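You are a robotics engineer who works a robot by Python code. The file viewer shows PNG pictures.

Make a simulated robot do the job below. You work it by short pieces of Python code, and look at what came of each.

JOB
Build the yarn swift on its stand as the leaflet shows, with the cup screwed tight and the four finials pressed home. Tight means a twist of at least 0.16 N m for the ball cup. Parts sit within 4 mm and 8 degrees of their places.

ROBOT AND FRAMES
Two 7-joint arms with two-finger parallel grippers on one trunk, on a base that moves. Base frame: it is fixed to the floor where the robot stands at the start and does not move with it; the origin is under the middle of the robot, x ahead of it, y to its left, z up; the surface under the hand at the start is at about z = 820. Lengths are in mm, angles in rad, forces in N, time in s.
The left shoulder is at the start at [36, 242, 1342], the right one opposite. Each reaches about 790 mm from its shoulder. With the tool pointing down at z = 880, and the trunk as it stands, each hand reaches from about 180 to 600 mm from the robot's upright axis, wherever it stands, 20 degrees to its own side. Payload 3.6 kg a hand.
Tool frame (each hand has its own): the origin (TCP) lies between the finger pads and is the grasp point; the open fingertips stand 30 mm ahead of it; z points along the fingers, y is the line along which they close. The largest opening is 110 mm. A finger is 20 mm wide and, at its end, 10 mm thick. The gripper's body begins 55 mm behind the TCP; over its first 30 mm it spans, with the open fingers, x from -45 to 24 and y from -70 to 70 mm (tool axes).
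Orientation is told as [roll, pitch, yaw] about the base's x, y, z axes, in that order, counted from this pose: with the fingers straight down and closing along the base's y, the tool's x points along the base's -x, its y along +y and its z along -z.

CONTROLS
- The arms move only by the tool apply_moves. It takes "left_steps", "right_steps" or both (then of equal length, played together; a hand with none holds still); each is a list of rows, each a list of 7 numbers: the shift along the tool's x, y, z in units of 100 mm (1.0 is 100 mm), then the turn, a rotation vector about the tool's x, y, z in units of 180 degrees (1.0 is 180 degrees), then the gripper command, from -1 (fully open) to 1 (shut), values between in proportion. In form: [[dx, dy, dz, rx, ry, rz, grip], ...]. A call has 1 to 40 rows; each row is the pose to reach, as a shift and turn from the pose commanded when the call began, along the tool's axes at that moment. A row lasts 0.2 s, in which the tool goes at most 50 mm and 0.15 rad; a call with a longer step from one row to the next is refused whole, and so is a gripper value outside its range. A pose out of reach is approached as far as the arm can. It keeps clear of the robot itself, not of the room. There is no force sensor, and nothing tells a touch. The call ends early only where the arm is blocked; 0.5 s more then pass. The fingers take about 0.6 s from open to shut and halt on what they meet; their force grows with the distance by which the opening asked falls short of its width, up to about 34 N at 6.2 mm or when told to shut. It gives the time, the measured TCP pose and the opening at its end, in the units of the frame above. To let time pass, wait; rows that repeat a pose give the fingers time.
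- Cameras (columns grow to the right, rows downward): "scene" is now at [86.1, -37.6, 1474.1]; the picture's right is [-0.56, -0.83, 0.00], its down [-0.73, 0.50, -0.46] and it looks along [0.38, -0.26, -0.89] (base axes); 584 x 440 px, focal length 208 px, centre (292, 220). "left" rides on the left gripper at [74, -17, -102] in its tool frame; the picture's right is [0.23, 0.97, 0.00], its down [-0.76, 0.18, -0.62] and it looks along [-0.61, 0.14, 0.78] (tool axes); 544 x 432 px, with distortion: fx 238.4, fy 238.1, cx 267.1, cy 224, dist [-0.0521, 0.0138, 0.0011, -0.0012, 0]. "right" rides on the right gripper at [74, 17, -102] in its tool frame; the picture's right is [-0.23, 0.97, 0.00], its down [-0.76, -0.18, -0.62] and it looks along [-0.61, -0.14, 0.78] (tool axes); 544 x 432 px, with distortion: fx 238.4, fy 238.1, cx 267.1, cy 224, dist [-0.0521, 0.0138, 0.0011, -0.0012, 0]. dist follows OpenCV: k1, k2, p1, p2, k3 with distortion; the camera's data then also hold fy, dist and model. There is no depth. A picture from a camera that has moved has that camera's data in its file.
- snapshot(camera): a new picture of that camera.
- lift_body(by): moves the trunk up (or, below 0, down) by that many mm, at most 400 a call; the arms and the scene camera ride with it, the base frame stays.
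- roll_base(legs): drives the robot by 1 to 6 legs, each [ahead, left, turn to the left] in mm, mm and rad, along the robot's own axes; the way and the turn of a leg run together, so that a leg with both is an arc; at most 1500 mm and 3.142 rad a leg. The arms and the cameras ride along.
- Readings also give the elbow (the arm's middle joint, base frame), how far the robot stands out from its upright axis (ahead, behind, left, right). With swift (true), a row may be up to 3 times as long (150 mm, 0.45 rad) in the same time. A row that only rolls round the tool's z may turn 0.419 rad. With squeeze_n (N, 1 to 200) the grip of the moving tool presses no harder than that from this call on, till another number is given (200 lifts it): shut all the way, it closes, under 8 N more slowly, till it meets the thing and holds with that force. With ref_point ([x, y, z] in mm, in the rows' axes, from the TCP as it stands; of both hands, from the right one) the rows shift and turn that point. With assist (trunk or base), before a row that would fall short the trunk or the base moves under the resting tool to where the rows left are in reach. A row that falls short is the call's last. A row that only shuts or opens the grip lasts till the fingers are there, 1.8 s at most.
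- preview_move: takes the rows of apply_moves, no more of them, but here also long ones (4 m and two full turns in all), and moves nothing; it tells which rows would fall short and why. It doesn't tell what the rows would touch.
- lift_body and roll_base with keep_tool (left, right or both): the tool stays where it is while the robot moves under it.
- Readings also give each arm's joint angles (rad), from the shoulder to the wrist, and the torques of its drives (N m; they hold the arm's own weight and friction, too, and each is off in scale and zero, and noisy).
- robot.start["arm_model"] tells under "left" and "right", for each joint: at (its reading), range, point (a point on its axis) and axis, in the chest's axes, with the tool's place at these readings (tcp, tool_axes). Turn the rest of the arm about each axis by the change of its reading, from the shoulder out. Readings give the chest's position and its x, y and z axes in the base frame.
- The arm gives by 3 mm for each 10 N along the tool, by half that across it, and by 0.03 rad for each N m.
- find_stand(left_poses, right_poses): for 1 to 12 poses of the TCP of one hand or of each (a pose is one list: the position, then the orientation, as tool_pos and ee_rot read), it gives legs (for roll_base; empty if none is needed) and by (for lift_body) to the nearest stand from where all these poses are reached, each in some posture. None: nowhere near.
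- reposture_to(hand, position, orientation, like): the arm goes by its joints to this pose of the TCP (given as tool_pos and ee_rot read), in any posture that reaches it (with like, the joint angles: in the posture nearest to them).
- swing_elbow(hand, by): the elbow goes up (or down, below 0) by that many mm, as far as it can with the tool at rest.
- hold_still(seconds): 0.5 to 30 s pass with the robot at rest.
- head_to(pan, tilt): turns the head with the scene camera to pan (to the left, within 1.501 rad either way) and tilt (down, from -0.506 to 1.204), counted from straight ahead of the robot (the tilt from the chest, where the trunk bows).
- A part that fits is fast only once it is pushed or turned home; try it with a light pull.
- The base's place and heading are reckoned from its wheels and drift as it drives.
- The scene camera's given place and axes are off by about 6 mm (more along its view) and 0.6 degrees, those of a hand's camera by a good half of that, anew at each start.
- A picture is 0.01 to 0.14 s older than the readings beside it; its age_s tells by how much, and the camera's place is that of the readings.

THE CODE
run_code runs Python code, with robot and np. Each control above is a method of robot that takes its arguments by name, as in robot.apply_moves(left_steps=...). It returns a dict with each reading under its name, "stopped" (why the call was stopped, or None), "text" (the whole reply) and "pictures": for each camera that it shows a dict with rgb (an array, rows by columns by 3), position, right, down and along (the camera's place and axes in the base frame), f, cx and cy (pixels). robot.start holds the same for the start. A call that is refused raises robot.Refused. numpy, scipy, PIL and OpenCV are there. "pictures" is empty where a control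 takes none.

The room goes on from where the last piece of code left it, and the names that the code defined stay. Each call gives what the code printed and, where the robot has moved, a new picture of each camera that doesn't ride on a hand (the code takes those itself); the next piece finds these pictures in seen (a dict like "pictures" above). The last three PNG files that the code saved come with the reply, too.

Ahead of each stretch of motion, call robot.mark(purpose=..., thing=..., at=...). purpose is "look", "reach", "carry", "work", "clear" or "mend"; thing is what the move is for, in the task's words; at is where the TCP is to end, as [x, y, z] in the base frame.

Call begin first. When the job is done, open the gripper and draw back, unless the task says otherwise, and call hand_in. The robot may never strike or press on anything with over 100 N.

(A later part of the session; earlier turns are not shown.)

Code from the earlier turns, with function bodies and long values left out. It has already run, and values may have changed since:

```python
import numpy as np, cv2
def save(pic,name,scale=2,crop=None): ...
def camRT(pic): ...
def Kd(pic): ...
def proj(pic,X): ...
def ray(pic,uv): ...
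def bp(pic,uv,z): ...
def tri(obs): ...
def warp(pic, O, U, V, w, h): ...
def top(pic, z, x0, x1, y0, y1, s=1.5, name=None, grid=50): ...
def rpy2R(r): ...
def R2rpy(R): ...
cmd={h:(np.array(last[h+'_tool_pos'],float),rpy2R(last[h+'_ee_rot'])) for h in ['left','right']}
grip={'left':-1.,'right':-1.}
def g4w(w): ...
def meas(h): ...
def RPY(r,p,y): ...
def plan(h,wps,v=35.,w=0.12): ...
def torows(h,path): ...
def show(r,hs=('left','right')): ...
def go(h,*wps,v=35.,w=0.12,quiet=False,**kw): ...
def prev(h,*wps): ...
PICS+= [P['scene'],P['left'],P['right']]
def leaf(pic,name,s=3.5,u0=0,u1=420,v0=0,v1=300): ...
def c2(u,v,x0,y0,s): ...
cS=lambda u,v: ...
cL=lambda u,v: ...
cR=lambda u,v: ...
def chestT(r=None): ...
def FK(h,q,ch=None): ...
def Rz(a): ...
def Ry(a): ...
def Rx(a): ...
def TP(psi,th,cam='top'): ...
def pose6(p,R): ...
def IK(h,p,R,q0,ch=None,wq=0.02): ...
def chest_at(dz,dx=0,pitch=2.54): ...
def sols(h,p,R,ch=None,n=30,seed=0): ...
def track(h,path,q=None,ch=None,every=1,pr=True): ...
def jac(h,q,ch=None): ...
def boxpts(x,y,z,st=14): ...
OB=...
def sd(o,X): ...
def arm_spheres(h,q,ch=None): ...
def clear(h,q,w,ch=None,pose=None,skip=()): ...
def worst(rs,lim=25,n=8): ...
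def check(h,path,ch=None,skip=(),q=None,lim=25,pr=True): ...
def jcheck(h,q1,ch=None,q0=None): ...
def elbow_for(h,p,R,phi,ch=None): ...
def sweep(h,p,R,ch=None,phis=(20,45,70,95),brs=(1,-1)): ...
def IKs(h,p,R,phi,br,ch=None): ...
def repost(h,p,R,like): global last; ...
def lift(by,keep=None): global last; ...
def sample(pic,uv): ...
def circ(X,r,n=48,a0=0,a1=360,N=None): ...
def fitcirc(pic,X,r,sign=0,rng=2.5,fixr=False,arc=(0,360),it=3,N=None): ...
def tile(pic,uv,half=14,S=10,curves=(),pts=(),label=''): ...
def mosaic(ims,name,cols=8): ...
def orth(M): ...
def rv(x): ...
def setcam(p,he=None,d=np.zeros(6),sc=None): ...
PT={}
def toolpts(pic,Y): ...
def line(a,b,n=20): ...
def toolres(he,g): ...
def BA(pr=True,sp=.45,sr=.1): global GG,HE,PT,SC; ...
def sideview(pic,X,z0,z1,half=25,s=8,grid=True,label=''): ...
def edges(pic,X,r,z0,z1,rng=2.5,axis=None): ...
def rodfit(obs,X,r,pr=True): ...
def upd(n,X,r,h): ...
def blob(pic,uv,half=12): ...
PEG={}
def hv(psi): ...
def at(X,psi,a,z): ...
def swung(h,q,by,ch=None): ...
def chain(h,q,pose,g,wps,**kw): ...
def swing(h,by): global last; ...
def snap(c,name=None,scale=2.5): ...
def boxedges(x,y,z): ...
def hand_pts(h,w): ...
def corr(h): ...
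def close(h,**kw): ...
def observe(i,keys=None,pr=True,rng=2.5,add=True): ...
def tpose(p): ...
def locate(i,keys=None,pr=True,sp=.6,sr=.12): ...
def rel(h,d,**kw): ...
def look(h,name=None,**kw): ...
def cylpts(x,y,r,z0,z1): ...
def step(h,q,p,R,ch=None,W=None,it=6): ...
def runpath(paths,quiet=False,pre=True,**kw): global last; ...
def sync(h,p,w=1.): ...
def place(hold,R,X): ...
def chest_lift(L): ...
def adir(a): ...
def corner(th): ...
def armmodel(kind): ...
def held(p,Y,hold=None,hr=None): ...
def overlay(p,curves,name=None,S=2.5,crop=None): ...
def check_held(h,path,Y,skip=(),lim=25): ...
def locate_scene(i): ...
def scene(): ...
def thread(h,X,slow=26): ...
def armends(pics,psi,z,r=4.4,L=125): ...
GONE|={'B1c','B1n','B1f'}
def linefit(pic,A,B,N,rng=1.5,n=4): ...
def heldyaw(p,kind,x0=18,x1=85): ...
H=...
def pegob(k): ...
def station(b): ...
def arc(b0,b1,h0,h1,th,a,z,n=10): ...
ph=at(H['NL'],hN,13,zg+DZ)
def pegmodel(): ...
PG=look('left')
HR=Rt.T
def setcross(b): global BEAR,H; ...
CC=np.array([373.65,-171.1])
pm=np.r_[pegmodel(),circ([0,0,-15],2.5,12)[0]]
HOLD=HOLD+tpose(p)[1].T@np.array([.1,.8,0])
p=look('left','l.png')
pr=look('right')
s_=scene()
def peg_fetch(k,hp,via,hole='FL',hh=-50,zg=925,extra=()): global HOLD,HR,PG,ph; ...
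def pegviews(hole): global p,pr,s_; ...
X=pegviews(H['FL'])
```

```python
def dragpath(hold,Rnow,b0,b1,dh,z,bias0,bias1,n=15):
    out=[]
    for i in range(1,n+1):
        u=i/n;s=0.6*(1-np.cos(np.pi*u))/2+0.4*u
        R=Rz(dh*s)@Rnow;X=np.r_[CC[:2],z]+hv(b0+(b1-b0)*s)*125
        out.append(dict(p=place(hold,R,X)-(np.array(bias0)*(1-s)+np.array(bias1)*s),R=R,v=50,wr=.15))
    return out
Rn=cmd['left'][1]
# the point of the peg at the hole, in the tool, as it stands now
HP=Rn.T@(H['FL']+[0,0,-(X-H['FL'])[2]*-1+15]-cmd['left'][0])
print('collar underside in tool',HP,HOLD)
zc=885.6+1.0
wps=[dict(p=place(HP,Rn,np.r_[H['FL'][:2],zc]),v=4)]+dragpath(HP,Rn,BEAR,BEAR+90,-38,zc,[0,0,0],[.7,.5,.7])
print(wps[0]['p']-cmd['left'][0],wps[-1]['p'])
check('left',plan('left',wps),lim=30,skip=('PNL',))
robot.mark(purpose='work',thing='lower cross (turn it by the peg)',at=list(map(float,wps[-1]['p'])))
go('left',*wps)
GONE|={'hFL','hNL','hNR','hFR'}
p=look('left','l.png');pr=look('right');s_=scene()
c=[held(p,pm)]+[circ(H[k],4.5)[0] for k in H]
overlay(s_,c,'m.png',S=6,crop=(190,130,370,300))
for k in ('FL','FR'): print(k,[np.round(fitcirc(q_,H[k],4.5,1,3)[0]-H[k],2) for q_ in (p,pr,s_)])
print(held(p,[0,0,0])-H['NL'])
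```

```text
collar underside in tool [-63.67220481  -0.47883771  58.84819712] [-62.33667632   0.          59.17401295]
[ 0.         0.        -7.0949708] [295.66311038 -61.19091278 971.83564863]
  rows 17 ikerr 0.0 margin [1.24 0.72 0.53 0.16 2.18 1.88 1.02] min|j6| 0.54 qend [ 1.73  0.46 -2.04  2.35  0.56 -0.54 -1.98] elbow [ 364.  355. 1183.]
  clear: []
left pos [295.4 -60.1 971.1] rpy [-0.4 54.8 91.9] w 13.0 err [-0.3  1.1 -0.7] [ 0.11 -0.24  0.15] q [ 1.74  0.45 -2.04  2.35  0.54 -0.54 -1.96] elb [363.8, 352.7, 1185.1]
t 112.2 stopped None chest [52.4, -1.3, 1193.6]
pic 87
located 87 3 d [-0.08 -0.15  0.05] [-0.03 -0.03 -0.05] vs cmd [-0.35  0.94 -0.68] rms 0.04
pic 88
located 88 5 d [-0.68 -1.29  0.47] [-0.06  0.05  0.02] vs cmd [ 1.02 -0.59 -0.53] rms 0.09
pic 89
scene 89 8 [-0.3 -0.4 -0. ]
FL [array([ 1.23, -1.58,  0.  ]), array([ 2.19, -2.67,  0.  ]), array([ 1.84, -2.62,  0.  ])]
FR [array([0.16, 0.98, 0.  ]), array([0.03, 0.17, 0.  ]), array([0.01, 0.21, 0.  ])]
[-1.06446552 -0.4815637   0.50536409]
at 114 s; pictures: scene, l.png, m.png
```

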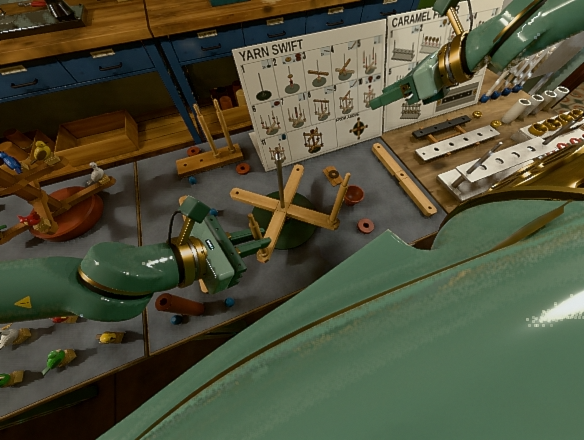

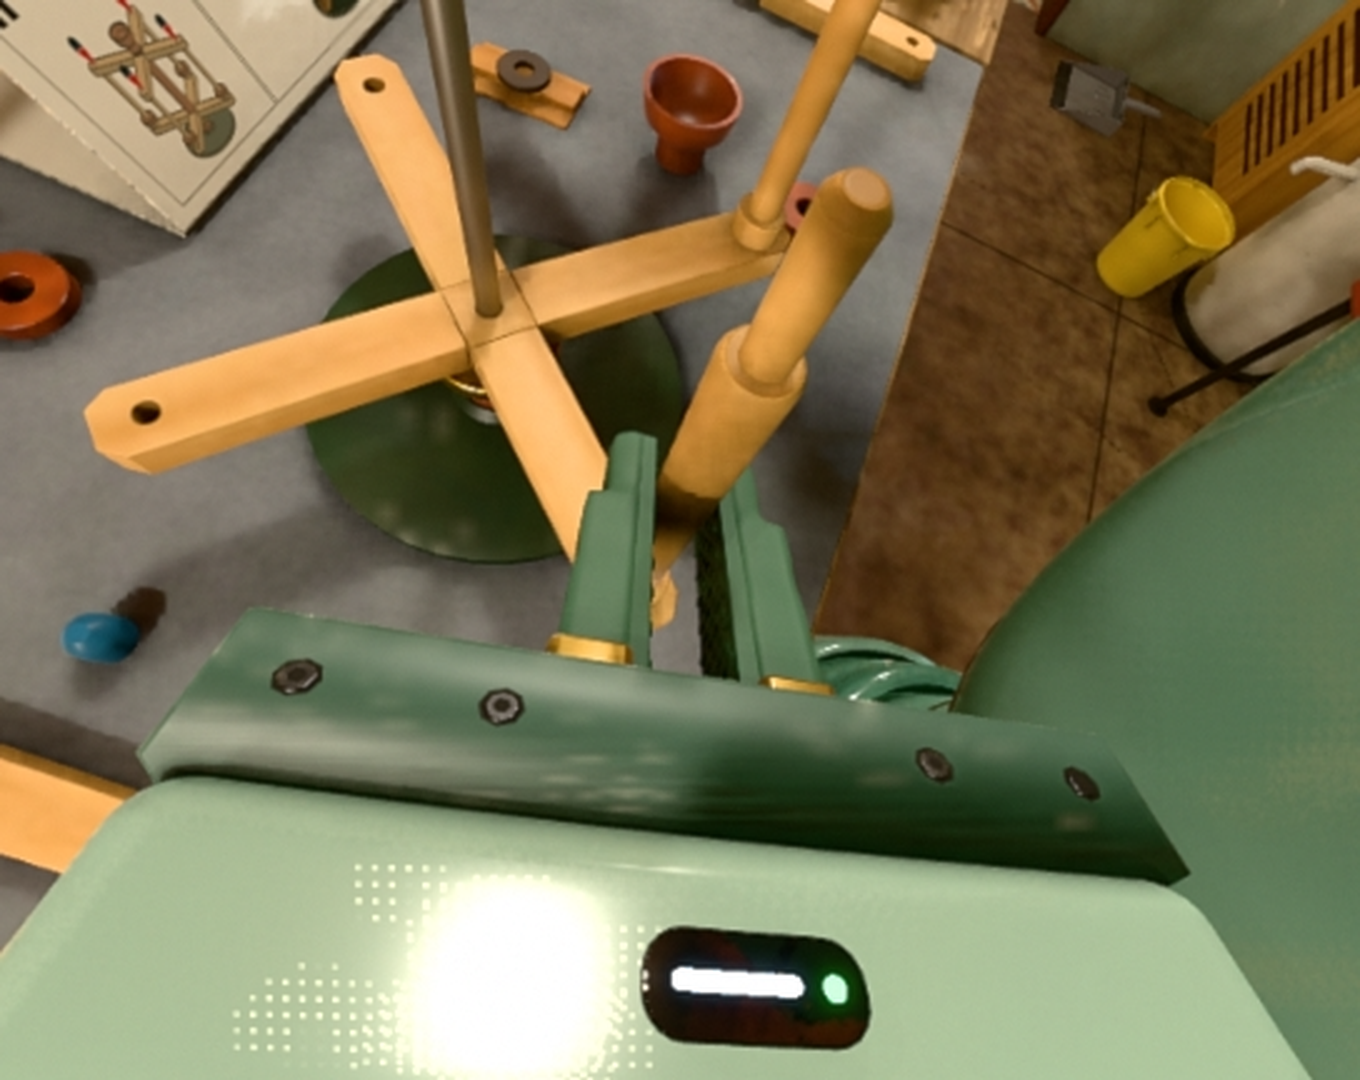

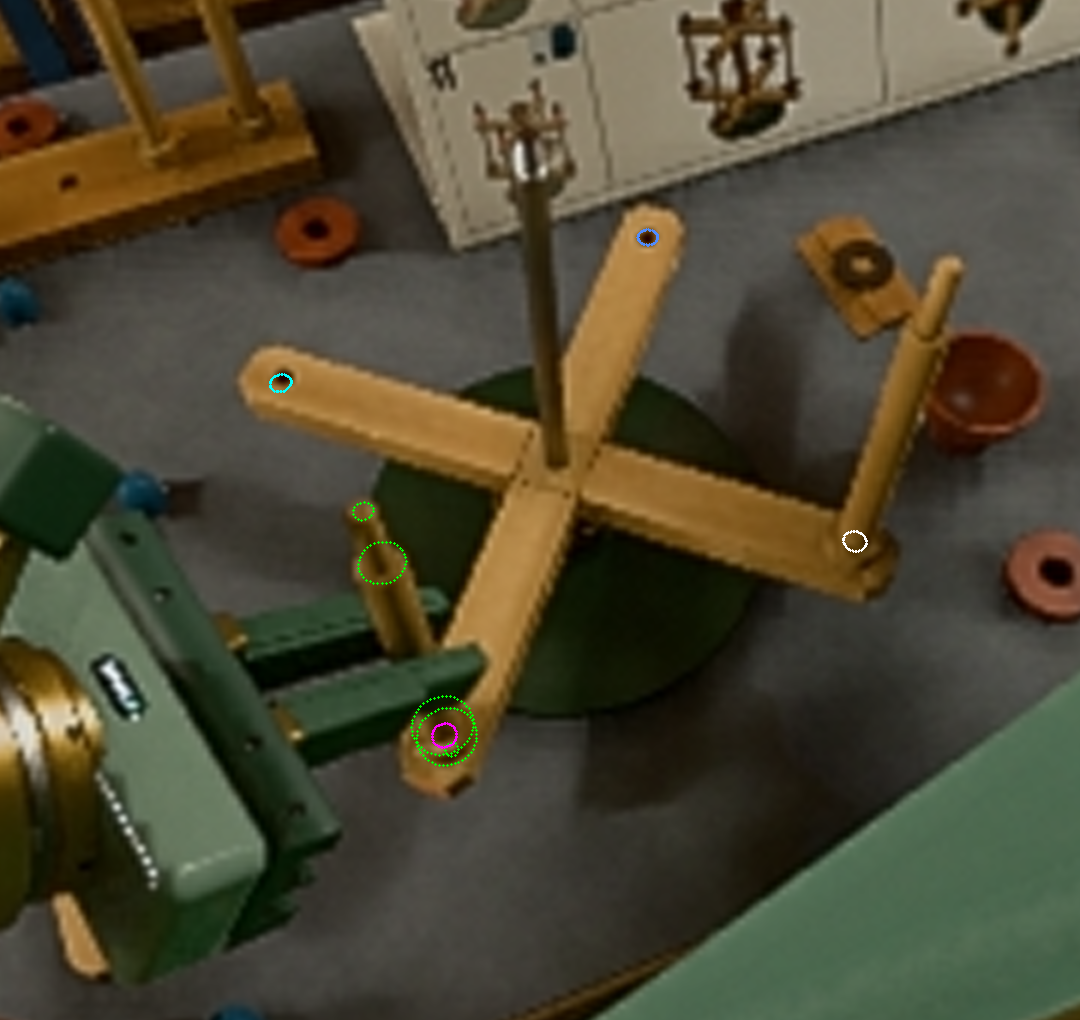

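```python
def release_peg(hN,dz=-1.2):
    p1=cmd['left'][0]+[0,0,dz];pb=p1-hv(hN)*36+[6 if hN<-70 else 0,0,12]
    go('left',dict(p=p1),dict(n=1),quiet=True)
    robot.mark(purpose='clear',thing='peg',at=list(map(float,pb)))
    go('left',dict(w=34,n=3),dict(p=pb,v=20))
def meas_holes(keys,pics):
    for k in keys:
        ob=[]
        for q_ in pics:
            X,r2,rms=fitcirc(q_,H[k],4.5,1,3)
            if rms<.25 and abs(r2-4.3)<.7: ob.append((q_,proj(q_,X)))
        X,e=tri(ob);print(k,len(ob),np.round(X,2),'was',np.round(H[k],1),e,'r',np.round(np.linalg.norm(X[:2]-CC),2),'b',np.round(np.degrees(np.arctan2(*(X[:2]-CC)[::-1])),2))
        H[k]=X;PT['h'+k]=X;GONE.discard('h'+k)
release_peg(-88)
p=look('left','l.png');pr=look('right');s_=scene()
meas_holes(['FL','FR'],[p,pr,s_]);pegob('NR')
```

```text
left pos [299.1 -25.1 981.9] rpy [-0.2 54.7 92. ] w 34.1 err [-1.3  0.1 -0.7] [ 0.17 -0.14  0.07] q [ 1.83  0.58 -2.11  2.42  0.53 -0.44 -2.02] elb [346.2, 393.5, 1209.9]
t 116.0 stopped None chest [52.4, -1.3, 1193.6]
pic 90
located 90 3 d [0.77 1.07 0.63] [-0.04 -0.1   0.11] vs cmd [-0.54  1.19 -0.11] rms 0.22
pic 91
located 91 5 d [-0.79 -1.06  0.4 ] [-0.05  0.01  0.04] vs cmd [ 0.91 -0.36 -0.6 ] rms 0.09
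pic 92
scene 92 9 [-0.6 -0.2  0.1]
FL 3 [474.62 -97.45 885.51] was [472.6 -94.7 885.6] [array([-0. ,  0.1]), array([0. , 0.1]), array([ 0. , -0.1])] r 124.98 b 36.11
FR 3 [ 450.02 -270.    885.63] was [ 450.1 -270.   885.6] [array([-0.1, -0.1]), array([0., 0.]), array([-0.,  0.])] r 124.95 b -52.33
at 116 s; pictures: scene, l.png
```

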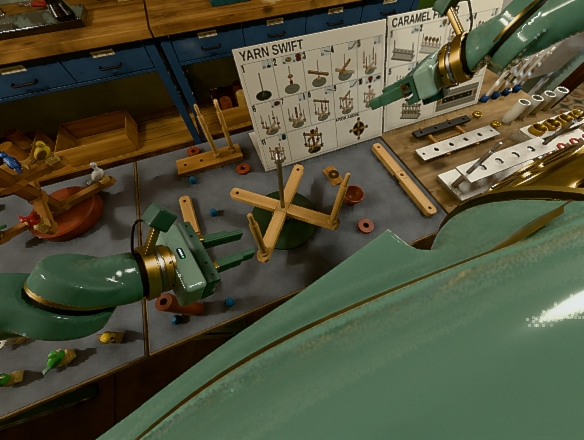

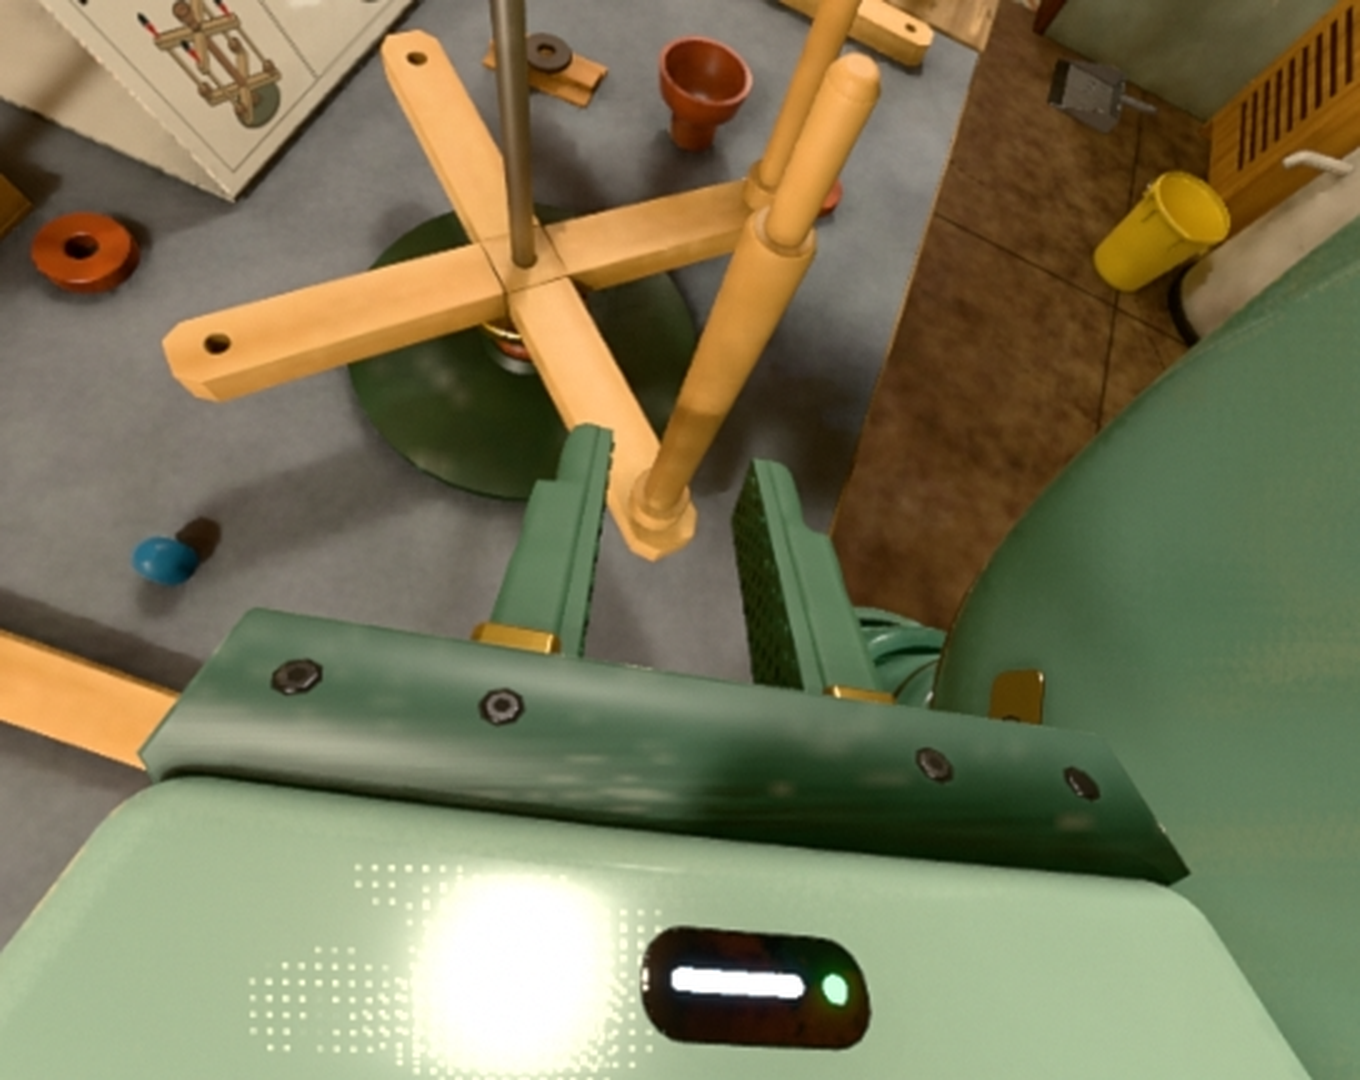

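```python
peg_fetch('peg3',-31,[dict(p=[350,10,990],R=TP(-78,55)),dict(p=[510,0,990],R=TP(-42,55))])
X=pegviews(H['FL'])
```

```text
rows 16 ikerr 0.0 margin [1.1  0.34 0.44 0.1  2.05 1.95 0.97] min|j6| 0.42 qend [ 1.55 -0.06 -1.89  0.99  0.81 -0.62 -1.78] elbow [ 376.  195. 1131.]
  clear: [(('fing', 'peg3'), 10, 15), (('fing', 'peg4'), 12, 15), (('fing', 'PNL'), 24, 0)]
left pos [ 664.2 -109.9  923.9] rpy [ -0.2  54.9 148.9] w 35.7 err [-0.2 -0.4 -1.1] [0.17 0.03 0.1 ] q [ 1.57 -0.06 -1.92  1.    0.82 -0.62 -1.76] elb [376.8, 193.8, 1134.4]
t 119.6 stopped None chest [50.7, -1.0, 1191.1]
pic 93
located 93 1 d [-0.45  0.61 -0.21] [0.03 0.04 0.05] vs cmd [-0.65  0.25 -1.31] rms 0.06
peg lateral [[1.59 7.95]
 [0.71 7.03]]
left pos [ 664.9 -108.9  925.6] rpy [ -0.2  54.9 148.9] w 12.4 err [0.5 0.6 0.6] [0.17 0.03 0.1 ] q [ 1.57 -0.06 -1.92  0.99  0.83 -0.61 -1.76] elb [374.5, 194.5, 1135.8]
t 120.1 stopped None chest [51.4, 0.6, 1191.6]
pic 94
located 94 1 d [-0.46  0.11 -0.23] [-0.    0.05  0.02] vs cmd [0.05 0.74 0.37] rms 0.04
  rows 13 ikerr 0.0 margin [1.24 0.34 0.66 0.51 1.99 1.88 1.19] min|j6| 0.63 qend [ 1.67  0.31 -1.83  2.    0.73 -0.99 -1.57] elbow [ 375.  312. 1168.]
  clear: [(('fing', 'peg4'), 30, 0)]
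  clear: [(('held', 'rack'), -8, 0), (('held', 'LB'), 4, 12), (('held', 'table'), 13, 0), (('held', 'peg4'), 30, 0)]
left pos [467.7 -86.4 989.7] rpy [ -0.3  54.8 129.7] w 12.4 err [1.6 1.1 0.2] [ 0.17 -0.04 -0.06] q [ 1.7   0.31 -1.86  2.01  0.72 -0.97 -1.53] elb [374.8, 312.5, 1179.9]
t 123.2 stopped None chest [51.3, 0.6, 1191.6]
pic 95
located 95 7 d [-0.93 -0.09 -0.31] [0.05 0.11 0.03] vs cmd [ 0.63  1.   -0.13] rms 0.1
pic 96
located 96 7 d [-0.7  -1.39  0.26] [-0.06  0.05 -0.09] vs cmd [ 1.1  -0.69 -0.74] rms 0.09
pic 97
scene 97 13 [0.  0.1 0.1]
tip-hole [0.5  1.38 3.82]
at 123 s; pictures: scene, m.png
```

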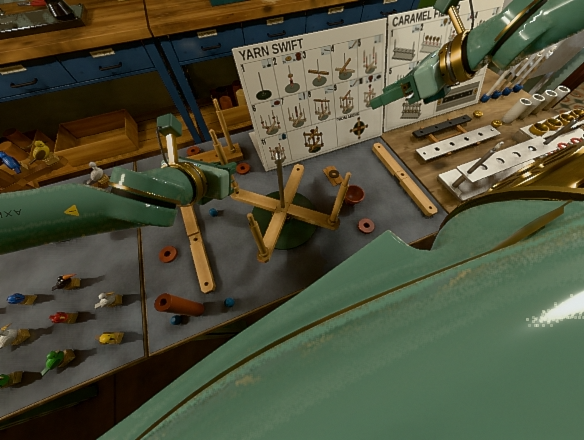

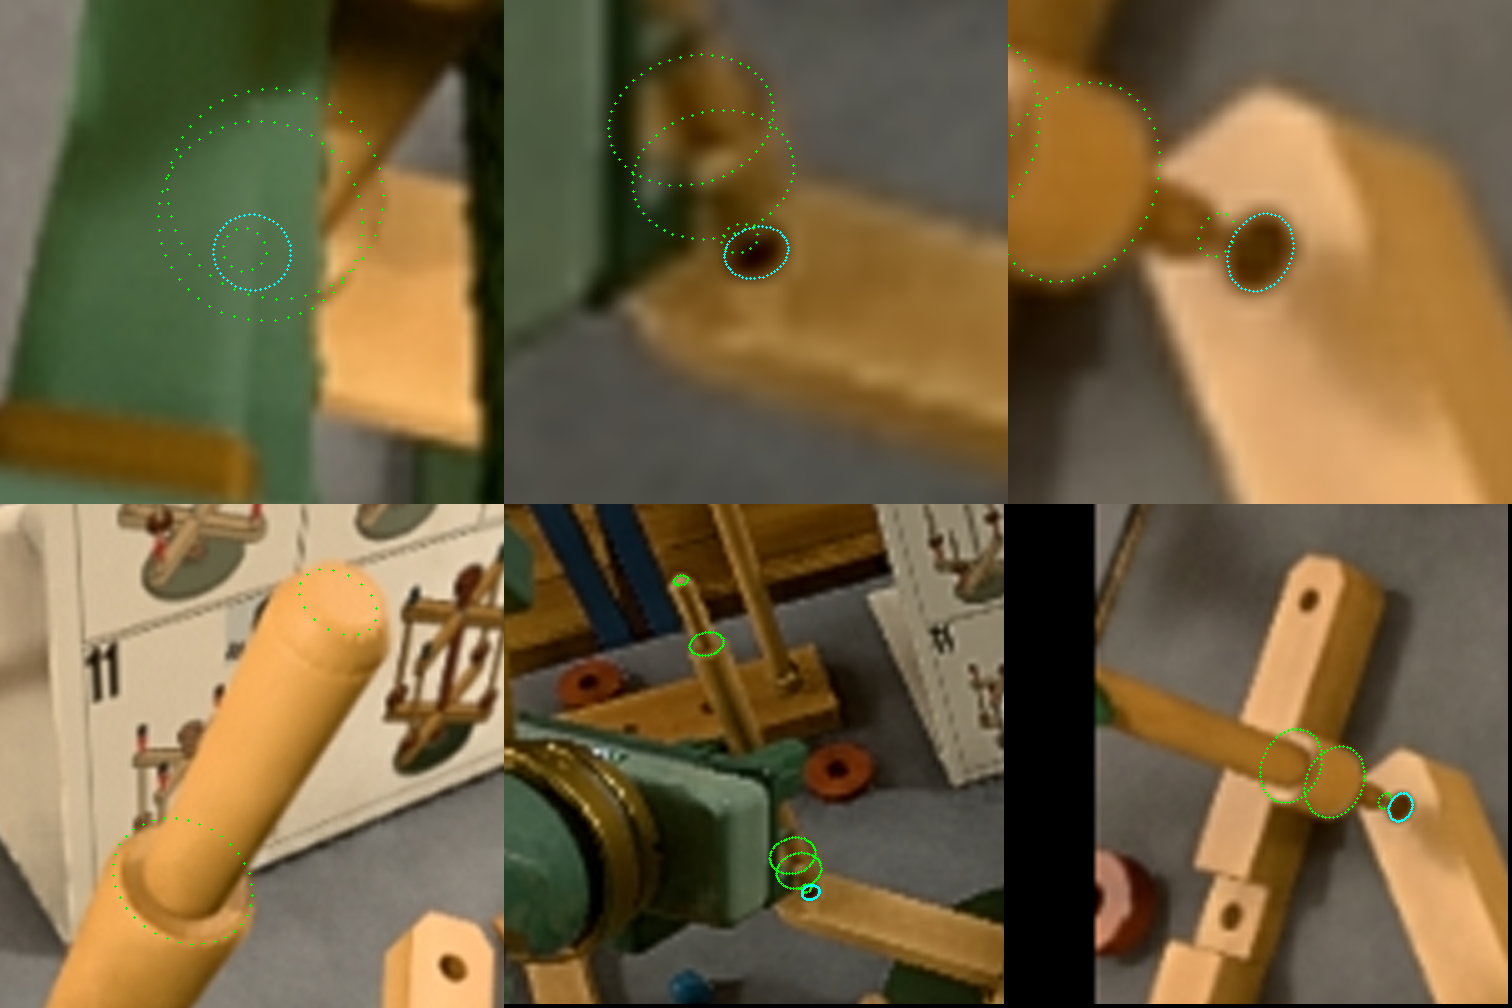

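```python
d=np.r_[(H['FL']-X)[:2],0]+[.1,-.1,0]
go('left',rel('left',d+[0,0,-2]),rel('left',d+[0,0,-11],v=4))
X=pegviews(H['FL'])
```

```text
left pos [466.5 -88.  978.9] rpy [ -0.3  54.8 129.7] w 12.4 err [0.8 1.  0.4] [ 0.17 -0.04 -0.06] q [ 1.68  0.3  -1.87  1.99  0.68 -0.97 -1.52] elb [378.4, 308.8, 1169.9]
t 124.3 stopped None chest [51.4, 0.6, 1191.6]
pic 98
located 98 7 d [-0.51  0.35 -0.6 ] [0.05 0.12 0.04] vs cmd [ 0.25  1.33 -0.23] rms 0.05
pic 99
located 99 6 d [-0.74 -1.29  0.39] [-0.05  0.04  0.02] vs cmd [ 1.06 -0.59 -0.61] rms 0.09
pic 100
scene 100 12 [-0.1  0.2  0.2]
tip-hole [-0.28  0.22 -7.28]
at 125 s; pictures: scene, m.png
```

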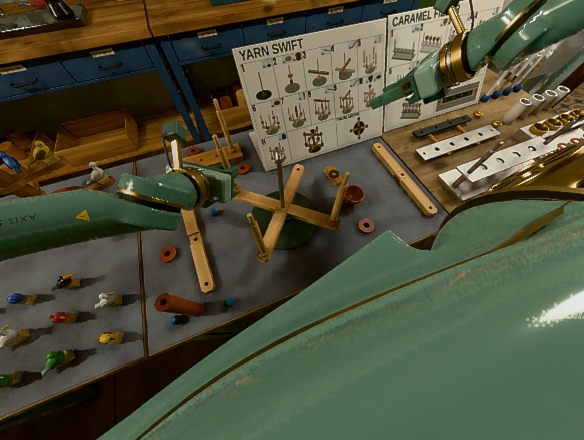

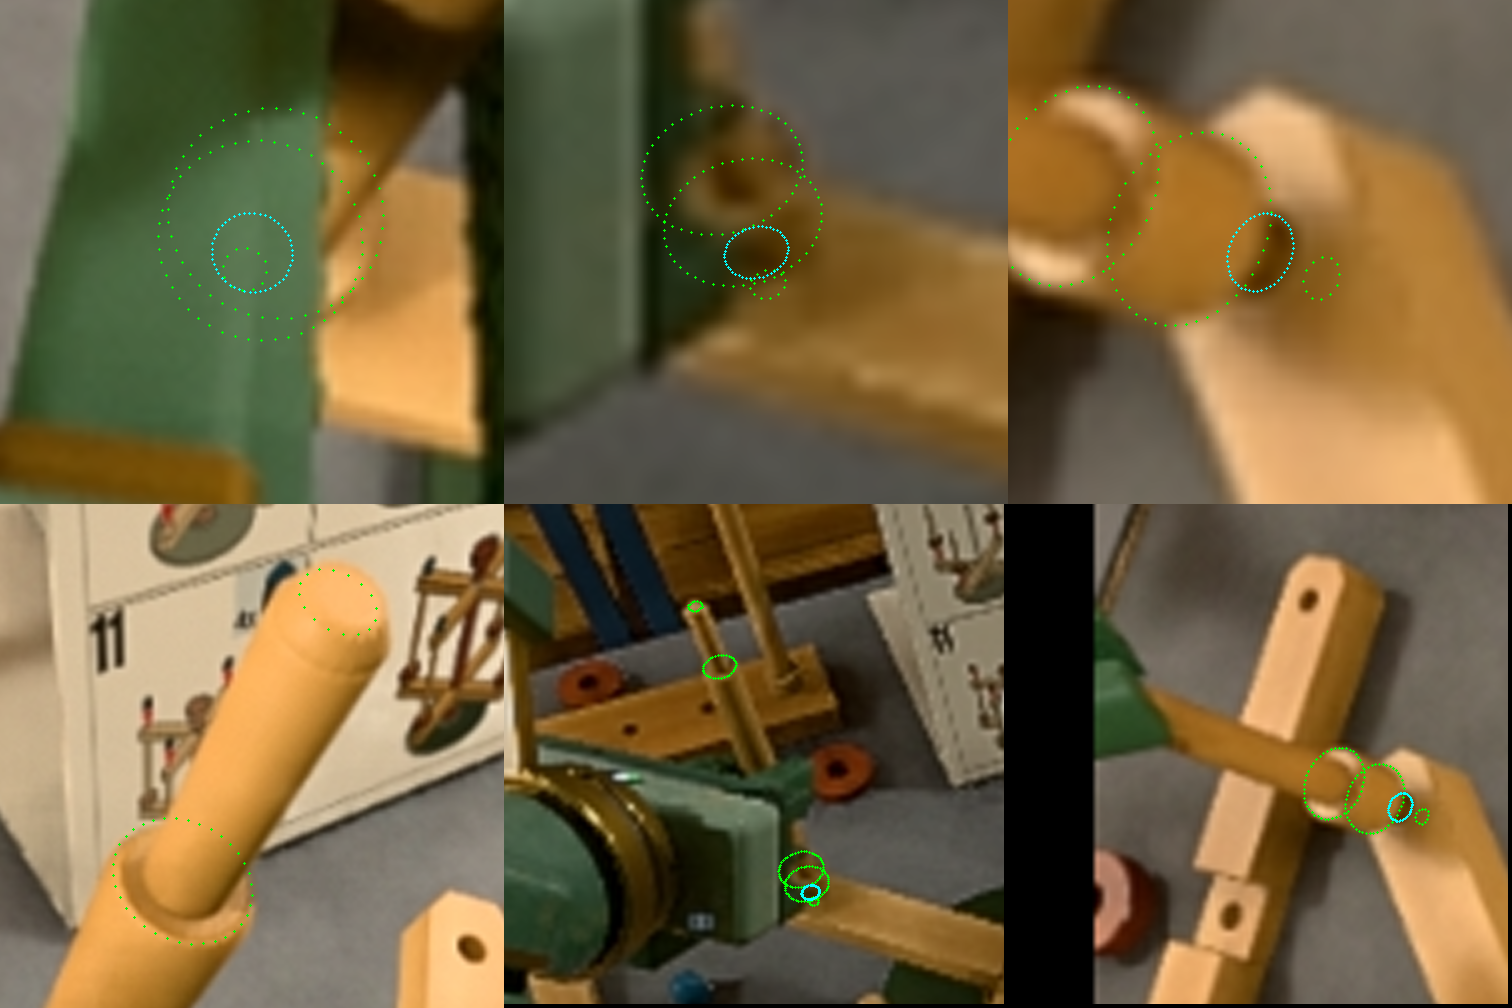

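```python
import inspect
names=[k for k,v in globals().items() if inspect.isfunction(v)]
print(names)
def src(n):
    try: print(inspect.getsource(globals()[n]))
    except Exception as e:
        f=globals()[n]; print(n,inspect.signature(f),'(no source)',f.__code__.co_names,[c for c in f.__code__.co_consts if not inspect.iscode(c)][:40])
for n in ['go','plan','runpath','dragpath','release_peg','peg_fetch','pegviews','meas_holes','setcross','pegob','station','place','TP','at','corner','rel','close','lift','look','thread']:
    src(n)
print(cmd['left'],cmd['right'],grip,H,X)
print(GONE)
print(OB.keys() if isinstance(OB,dict) else OB)
```

```text
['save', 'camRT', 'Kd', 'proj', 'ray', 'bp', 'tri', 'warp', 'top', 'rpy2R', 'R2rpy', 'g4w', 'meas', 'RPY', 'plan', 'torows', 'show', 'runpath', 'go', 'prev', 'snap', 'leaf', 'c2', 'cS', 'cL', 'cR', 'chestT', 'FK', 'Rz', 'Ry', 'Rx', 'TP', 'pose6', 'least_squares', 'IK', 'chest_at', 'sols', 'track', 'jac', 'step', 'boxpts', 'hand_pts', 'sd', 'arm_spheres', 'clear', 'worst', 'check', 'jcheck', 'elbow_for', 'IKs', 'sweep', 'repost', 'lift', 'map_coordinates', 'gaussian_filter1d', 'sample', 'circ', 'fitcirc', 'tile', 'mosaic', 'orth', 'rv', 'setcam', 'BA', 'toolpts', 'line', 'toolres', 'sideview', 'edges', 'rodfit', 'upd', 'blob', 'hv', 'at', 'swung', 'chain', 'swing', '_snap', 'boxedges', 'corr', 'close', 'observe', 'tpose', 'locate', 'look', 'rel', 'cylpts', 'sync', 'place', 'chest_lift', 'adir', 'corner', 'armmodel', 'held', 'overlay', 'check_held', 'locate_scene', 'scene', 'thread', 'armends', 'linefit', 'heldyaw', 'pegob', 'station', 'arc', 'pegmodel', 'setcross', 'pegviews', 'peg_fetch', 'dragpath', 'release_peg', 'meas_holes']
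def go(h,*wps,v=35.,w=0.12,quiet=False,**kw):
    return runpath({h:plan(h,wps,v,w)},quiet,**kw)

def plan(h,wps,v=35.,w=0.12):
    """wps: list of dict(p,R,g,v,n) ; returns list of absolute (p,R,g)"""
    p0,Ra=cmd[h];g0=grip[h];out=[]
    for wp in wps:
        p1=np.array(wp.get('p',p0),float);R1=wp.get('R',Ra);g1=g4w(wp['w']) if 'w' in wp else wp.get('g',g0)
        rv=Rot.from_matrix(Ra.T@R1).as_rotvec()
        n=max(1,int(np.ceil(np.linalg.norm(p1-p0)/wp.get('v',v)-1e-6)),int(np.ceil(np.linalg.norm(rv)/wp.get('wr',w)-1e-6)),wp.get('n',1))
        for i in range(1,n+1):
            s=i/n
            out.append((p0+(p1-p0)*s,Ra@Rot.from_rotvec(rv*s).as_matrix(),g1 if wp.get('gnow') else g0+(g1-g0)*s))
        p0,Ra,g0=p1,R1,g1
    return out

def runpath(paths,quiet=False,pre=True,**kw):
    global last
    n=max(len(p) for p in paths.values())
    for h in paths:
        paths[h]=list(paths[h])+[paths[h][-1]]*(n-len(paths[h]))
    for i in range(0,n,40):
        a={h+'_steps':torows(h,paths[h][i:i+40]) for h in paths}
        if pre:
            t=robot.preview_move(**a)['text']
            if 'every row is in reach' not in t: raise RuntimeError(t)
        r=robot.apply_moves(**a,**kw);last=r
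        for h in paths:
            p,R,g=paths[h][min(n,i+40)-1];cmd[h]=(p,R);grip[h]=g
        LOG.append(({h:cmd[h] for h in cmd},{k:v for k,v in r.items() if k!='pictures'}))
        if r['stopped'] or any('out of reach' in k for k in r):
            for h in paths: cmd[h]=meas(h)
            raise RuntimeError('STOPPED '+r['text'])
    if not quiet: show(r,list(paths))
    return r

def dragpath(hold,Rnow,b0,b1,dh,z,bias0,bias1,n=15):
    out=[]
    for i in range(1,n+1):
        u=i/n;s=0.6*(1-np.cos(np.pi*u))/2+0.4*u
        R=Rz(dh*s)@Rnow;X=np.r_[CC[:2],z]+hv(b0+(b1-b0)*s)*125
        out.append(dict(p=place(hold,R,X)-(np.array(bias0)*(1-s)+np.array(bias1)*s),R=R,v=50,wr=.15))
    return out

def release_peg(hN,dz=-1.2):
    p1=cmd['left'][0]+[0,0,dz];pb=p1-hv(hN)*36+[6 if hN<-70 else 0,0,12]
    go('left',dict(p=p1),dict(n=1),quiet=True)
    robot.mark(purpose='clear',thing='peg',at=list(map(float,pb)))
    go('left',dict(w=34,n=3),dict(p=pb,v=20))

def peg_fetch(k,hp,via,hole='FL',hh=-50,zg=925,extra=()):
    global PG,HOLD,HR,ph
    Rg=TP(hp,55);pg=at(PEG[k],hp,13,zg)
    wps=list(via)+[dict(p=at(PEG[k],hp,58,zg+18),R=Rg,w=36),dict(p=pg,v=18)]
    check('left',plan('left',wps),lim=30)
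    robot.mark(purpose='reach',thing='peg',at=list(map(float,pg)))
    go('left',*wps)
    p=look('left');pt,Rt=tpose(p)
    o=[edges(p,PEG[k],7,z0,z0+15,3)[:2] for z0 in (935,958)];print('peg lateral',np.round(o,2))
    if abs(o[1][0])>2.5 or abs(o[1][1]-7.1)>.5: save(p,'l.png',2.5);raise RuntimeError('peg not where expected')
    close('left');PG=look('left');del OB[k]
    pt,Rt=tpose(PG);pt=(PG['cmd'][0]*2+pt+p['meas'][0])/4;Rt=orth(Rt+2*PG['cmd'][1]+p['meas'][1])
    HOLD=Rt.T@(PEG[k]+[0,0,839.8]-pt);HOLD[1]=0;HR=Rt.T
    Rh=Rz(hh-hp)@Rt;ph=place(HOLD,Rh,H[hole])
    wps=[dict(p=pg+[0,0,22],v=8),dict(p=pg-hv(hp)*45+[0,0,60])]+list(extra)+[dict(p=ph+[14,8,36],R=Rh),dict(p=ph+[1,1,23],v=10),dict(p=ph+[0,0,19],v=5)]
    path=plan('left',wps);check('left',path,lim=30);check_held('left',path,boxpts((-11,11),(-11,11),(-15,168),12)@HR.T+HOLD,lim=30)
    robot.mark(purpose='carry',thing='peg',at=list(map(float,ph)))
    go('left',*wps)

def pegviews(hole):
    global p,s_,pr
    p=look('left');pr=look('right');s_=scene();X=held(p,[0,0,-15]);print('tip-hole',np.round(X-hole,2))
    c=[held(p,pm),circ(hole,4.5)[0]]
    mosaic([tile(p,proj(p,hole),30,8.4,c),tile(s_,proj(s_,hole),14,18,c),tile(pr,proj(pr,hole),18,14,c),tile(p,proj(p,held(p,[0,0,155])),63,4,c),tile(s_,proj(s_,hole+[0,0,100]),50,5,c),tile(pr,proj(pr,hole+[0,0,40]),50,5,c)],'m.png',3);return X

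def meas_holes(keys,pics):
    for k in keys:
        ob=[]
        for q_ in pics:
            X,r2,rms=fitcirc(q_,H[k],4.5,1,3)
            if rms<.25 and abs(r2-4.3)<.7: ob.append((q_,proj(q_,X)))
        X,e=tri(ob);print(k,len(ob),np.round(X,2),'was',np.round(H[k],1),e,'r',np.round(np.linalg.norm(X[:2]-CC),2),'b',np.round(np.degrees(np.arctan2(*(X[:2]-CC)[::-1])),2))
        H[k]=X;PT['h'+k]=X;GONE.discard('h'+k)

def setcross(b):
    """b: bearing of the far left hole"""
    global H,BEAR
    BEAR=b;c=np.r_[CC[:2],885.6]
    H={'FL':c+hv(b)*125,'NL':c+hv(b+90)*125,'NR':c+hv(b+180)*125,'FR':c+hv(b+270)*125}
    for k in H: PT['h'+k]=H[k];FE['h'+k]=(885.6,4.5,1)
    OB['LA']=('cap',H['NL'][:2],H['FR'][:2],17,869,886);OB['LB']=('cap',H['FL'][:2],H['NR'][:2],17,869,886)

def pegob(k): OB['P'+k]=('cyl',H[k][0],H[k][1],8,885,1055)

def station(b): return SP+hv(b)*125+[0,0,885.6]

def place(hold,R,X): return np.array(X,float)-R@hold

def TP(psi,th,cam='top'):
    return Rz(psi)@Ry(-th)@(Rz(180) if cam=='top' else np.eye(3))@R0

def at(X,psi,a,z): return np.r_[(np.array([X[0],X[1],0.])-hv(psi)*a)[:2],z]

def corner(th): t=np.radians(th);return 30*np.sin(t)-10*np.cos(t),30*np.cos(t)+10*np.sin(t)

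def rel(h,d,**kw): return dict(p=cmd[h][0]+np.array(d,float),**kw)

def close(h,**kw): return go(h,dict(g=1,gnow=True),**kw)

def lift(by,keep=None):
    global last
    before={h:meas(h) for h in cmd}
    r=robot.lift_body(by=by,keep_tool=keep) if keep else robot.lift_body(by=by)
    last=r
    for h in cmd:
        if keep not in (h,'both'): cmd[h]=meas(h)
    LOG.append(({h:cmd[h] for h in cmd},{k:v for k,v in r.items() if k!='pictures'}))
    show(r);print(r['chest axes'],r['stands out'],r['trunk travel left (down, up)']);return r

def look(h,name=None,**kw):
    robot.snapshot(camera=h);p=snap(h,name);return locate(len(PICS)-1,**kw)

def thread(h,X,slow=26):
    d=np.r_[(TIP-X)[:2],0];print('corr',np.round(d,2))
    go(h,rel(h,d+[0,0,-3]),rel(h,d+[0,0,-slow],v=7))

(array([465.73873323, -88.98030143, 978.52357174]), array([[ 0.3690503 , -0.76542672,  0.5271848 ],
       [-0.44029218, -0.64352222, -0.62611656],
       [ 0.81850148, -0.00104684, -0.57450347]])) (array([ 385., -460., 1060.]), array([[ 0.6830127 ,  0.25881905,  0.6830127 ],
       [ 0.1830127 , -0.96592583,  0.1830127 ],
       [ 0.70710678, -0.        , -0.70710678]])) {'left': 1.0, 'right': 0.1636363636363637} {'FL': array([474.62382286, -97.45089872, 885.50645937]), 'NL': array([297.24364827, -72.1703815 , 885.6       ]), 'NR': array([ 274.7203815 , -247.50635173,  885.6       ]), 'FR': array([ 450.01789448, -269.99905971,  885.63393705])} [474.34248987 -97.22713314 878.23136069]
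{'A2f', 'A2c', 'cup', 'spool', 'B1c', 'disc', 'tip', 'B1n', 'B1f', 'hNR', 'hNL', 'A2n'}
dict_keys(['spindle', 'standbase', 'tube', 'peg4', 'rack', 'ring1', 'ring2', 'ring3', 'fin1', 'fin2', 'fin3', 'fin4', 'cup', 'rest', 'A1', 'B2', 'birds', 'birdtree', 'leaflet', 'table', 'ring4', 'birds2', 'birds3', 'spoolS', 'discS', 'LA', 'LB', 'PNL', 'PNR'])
at 125 s; pictures: none, as the robot has not moved
```

```python
Rn=cmd['left'][1]; HP=Rn.T@(H['FL']+[0,0,(X-H['FL'])[2]+15]-cmd['left'][0]); zc=886.6
print(HP,HOLD)
wps=[dict(p=place(HP,Rn,np.r_[H['FL'][:2],zc]),v=4)]+dragpath(HP,Rn,36.11,127.7,-38,zc,[0,0,0],[.7,.5,.7])
path=plan('left',wps);print(len(path),path[-1][0])
check('left',path,skip=('PNL','PNR','LA','LB'),lim=30)
robot.mark(purpose='work',thing='peg and lower cross',at=list(map(float,path[-1][0])))
go('left',*wps)
GONE|={'hFL','hNL','hNR','hFR'}
release_peg(-88)
p=look('left');pr=look('right');s_=scene()
setcross(37.7);GONE|={'hFL','hNL','hNR','hFR'}
pegob('FR');pegob('NL');pegob('NR')
mosaic([tile(p,(272,216),216,1.5,[]),tile(pr,(272,216),216,1.5,[]),tile(s_,proj(s_,np.r_[CC[:2],900]),100,3.24,[circ(H['FL'],4.5)[0]])],'m.png',3)
```

```text
[-62.80321795  -1.26058022  58.98833661] [-62.07140703   0.          59.54981279]
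17 [294.72259423 -60.55192923 971.19221105]
  rows 17 ikerr 0.0 margin [1.2  0.7  0.5  0.16 2.19 1.9  1.08] min|j6| 0.52 qend [ 1.76  0.44 -2.06  2.35  0.51 -0.52 -1.92] elbow [ 364.  352. 1190.]
  clear: []
left pos [294.6 -60.3 972.2] rpy [ 0.1 54.7 91.8] w 12.4 err [-0.1  0.3  1. ] [ 0.27  0.14 -0.3 ] q [ 1.78  0.44 -2.07  2.36  0.5  -0.51 -1.91] elb [364.1, 352.0, 1197.0]
t 128.4 stopped None chest [51.4, 0.4, 1191.6]
left pos [300.  -24.2 982.6] rpy [-0.2 54.9 91.9] w 33.9 err [0.5 0.4 0.6] [ 0.05 -0.07  0.03] q [ 1.86  0.56 -2.14  2.42  0.47 -0.42 -1.96] elb [347.1, 389.4, 1215.1]
t 130.9 stopped None chest [51.3, 0.5, 1191.6]
pic 101
located 101 3 d [-0.24  0.56 -0.13] [ 0.04  0.08 -0.13] vs cmd [0.29 0.93 0.48] rms 0.15
pic 102
located 102 5 d [-0.82 -1.16  0.44] [-0.04  0.01  0.07] vs cmd [ 0.88 -0.56 -0.56] rms 0.18
pic 103
scene 103 9 [-0.5 -0.2  0.1]
at 131 s; pictures: scene, m.png
```

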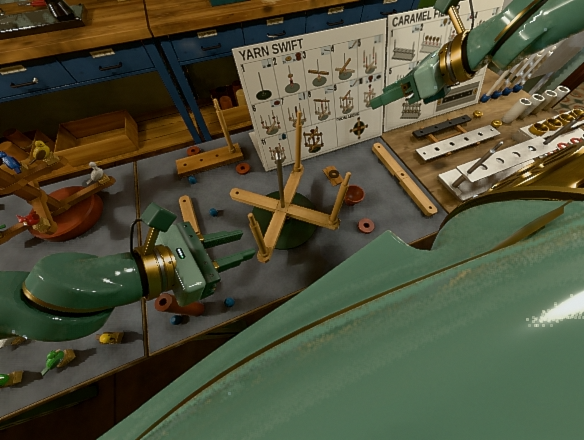

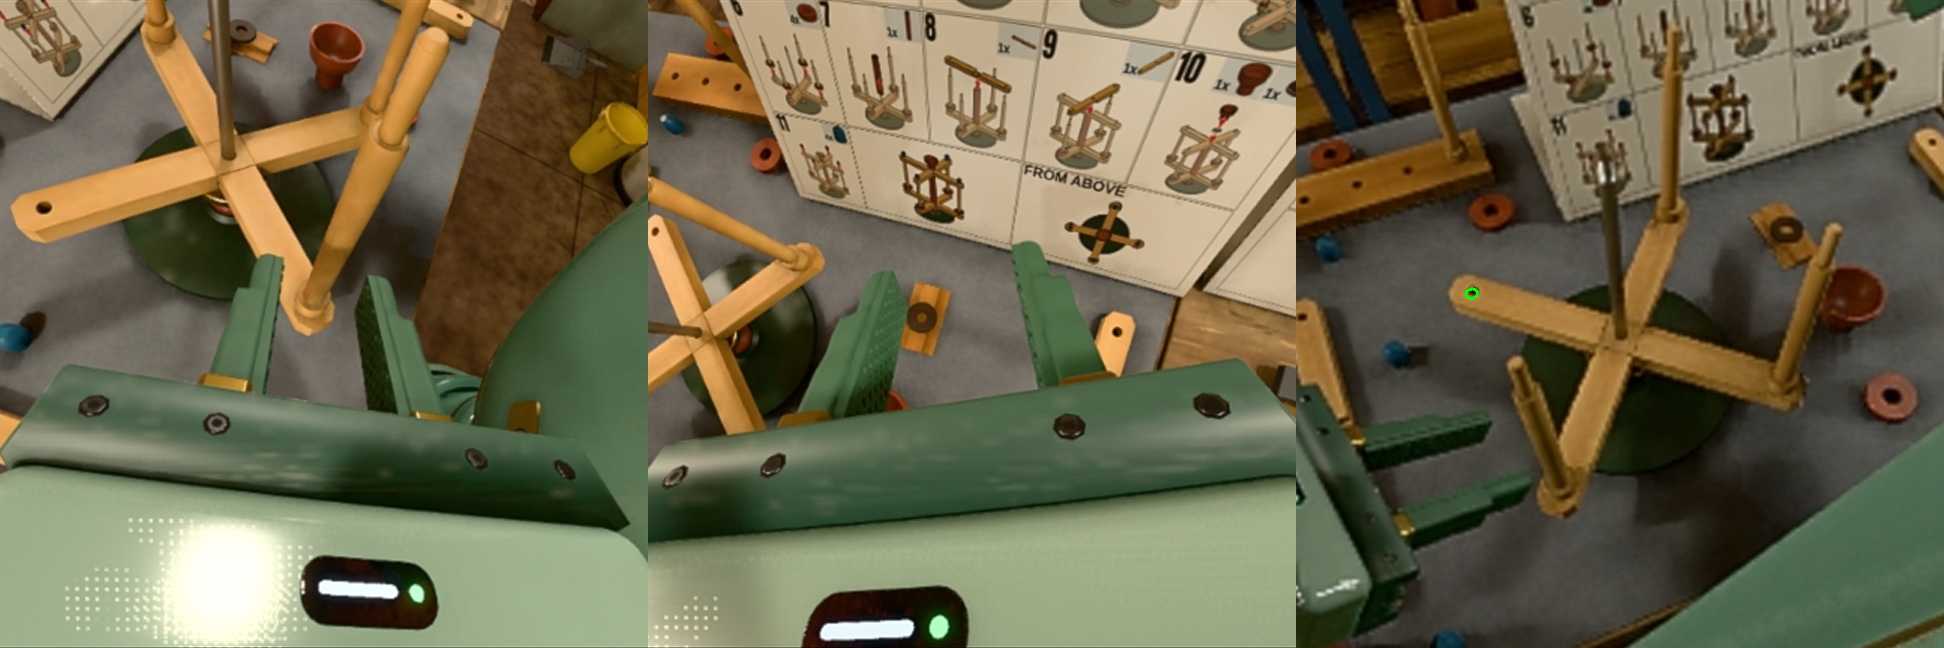

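```python
meas_holes(['FL'],[p,pr,s_])
for q_ in [p,pr,s_]:
    print(fitcirc(q_,H['FL'],4.5,1,3))
print(PEG)
hp=-35;Rg=TP(hp,55);pg=at(PEG['peg4'],hp,13,925)
wps=[dict(p=[350,10,990],R=TP(-78,55)),dict(p=[510,0,990],R=TP(-42,55))]+[dict(p=at(PEG['peg4'],hp,58,943),R=Rg,w=36),dict(p=pg,v=18)]
check('left',plan('left',wps),lim=30)
mosaic([tile(p,proj(p,H['FL']),30,8,[circ(H['FL'],4.5)[0]]),tile(pr,proj(pr,H['FL']),30,8,[circ(H['FL'],4.5)[0]]),tile(p,proj(p,H['NL']),30,8,[circ(H['NL'],10)[0],circ(H['NL']+[0,0,12],10)[0]])],'m.png',3)
```

```text
FL 3 [473.99 -96.58 885.55] was [472.6 -94.7 885.6] [array([ 0.3, -0.1]), array([-0. , -0.1]), array([-0.1,  0. ])] r 124.99 b 36.6
(array([474.21264942, -96.38223773, 885.54520112]), 4.565854363657898, 0.07771434537913592)
(array([473.91834171, -96.58054719, 885.54520112]), 4.5920574047933185, 0.12266981138412386)
(array([473.92107759, -96.68693847, 885.54520112]), 4.055539029375528, 0.08061821488921185)
{'peg1': array([695.9922842 , -18.53170747,   0.        ]), 'peg2': array([686.03023056, -67.59227183,   0.        ]), 'peg3': array([ 675.54124725, -116.23279908,    0.        ]), 'peg4': array([ 664.56148864, -165.21387097,    0.        ])}
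  rows 17 ikerr 0.0 margin [1.07 0.2  0.42 0.1  1.93 1.97 1.04] min|j6| 0.41 qend [ 1.54 -0.2  -1.92  0.82  0.93 -0.54 -1.93] elbow [ 364.  152. 1128.]
  clear: [(('fing', 'peg4'), 10, 16), (('fing', 'PNL'), 24, 0)]
at 131 s; pictures: m.png
```

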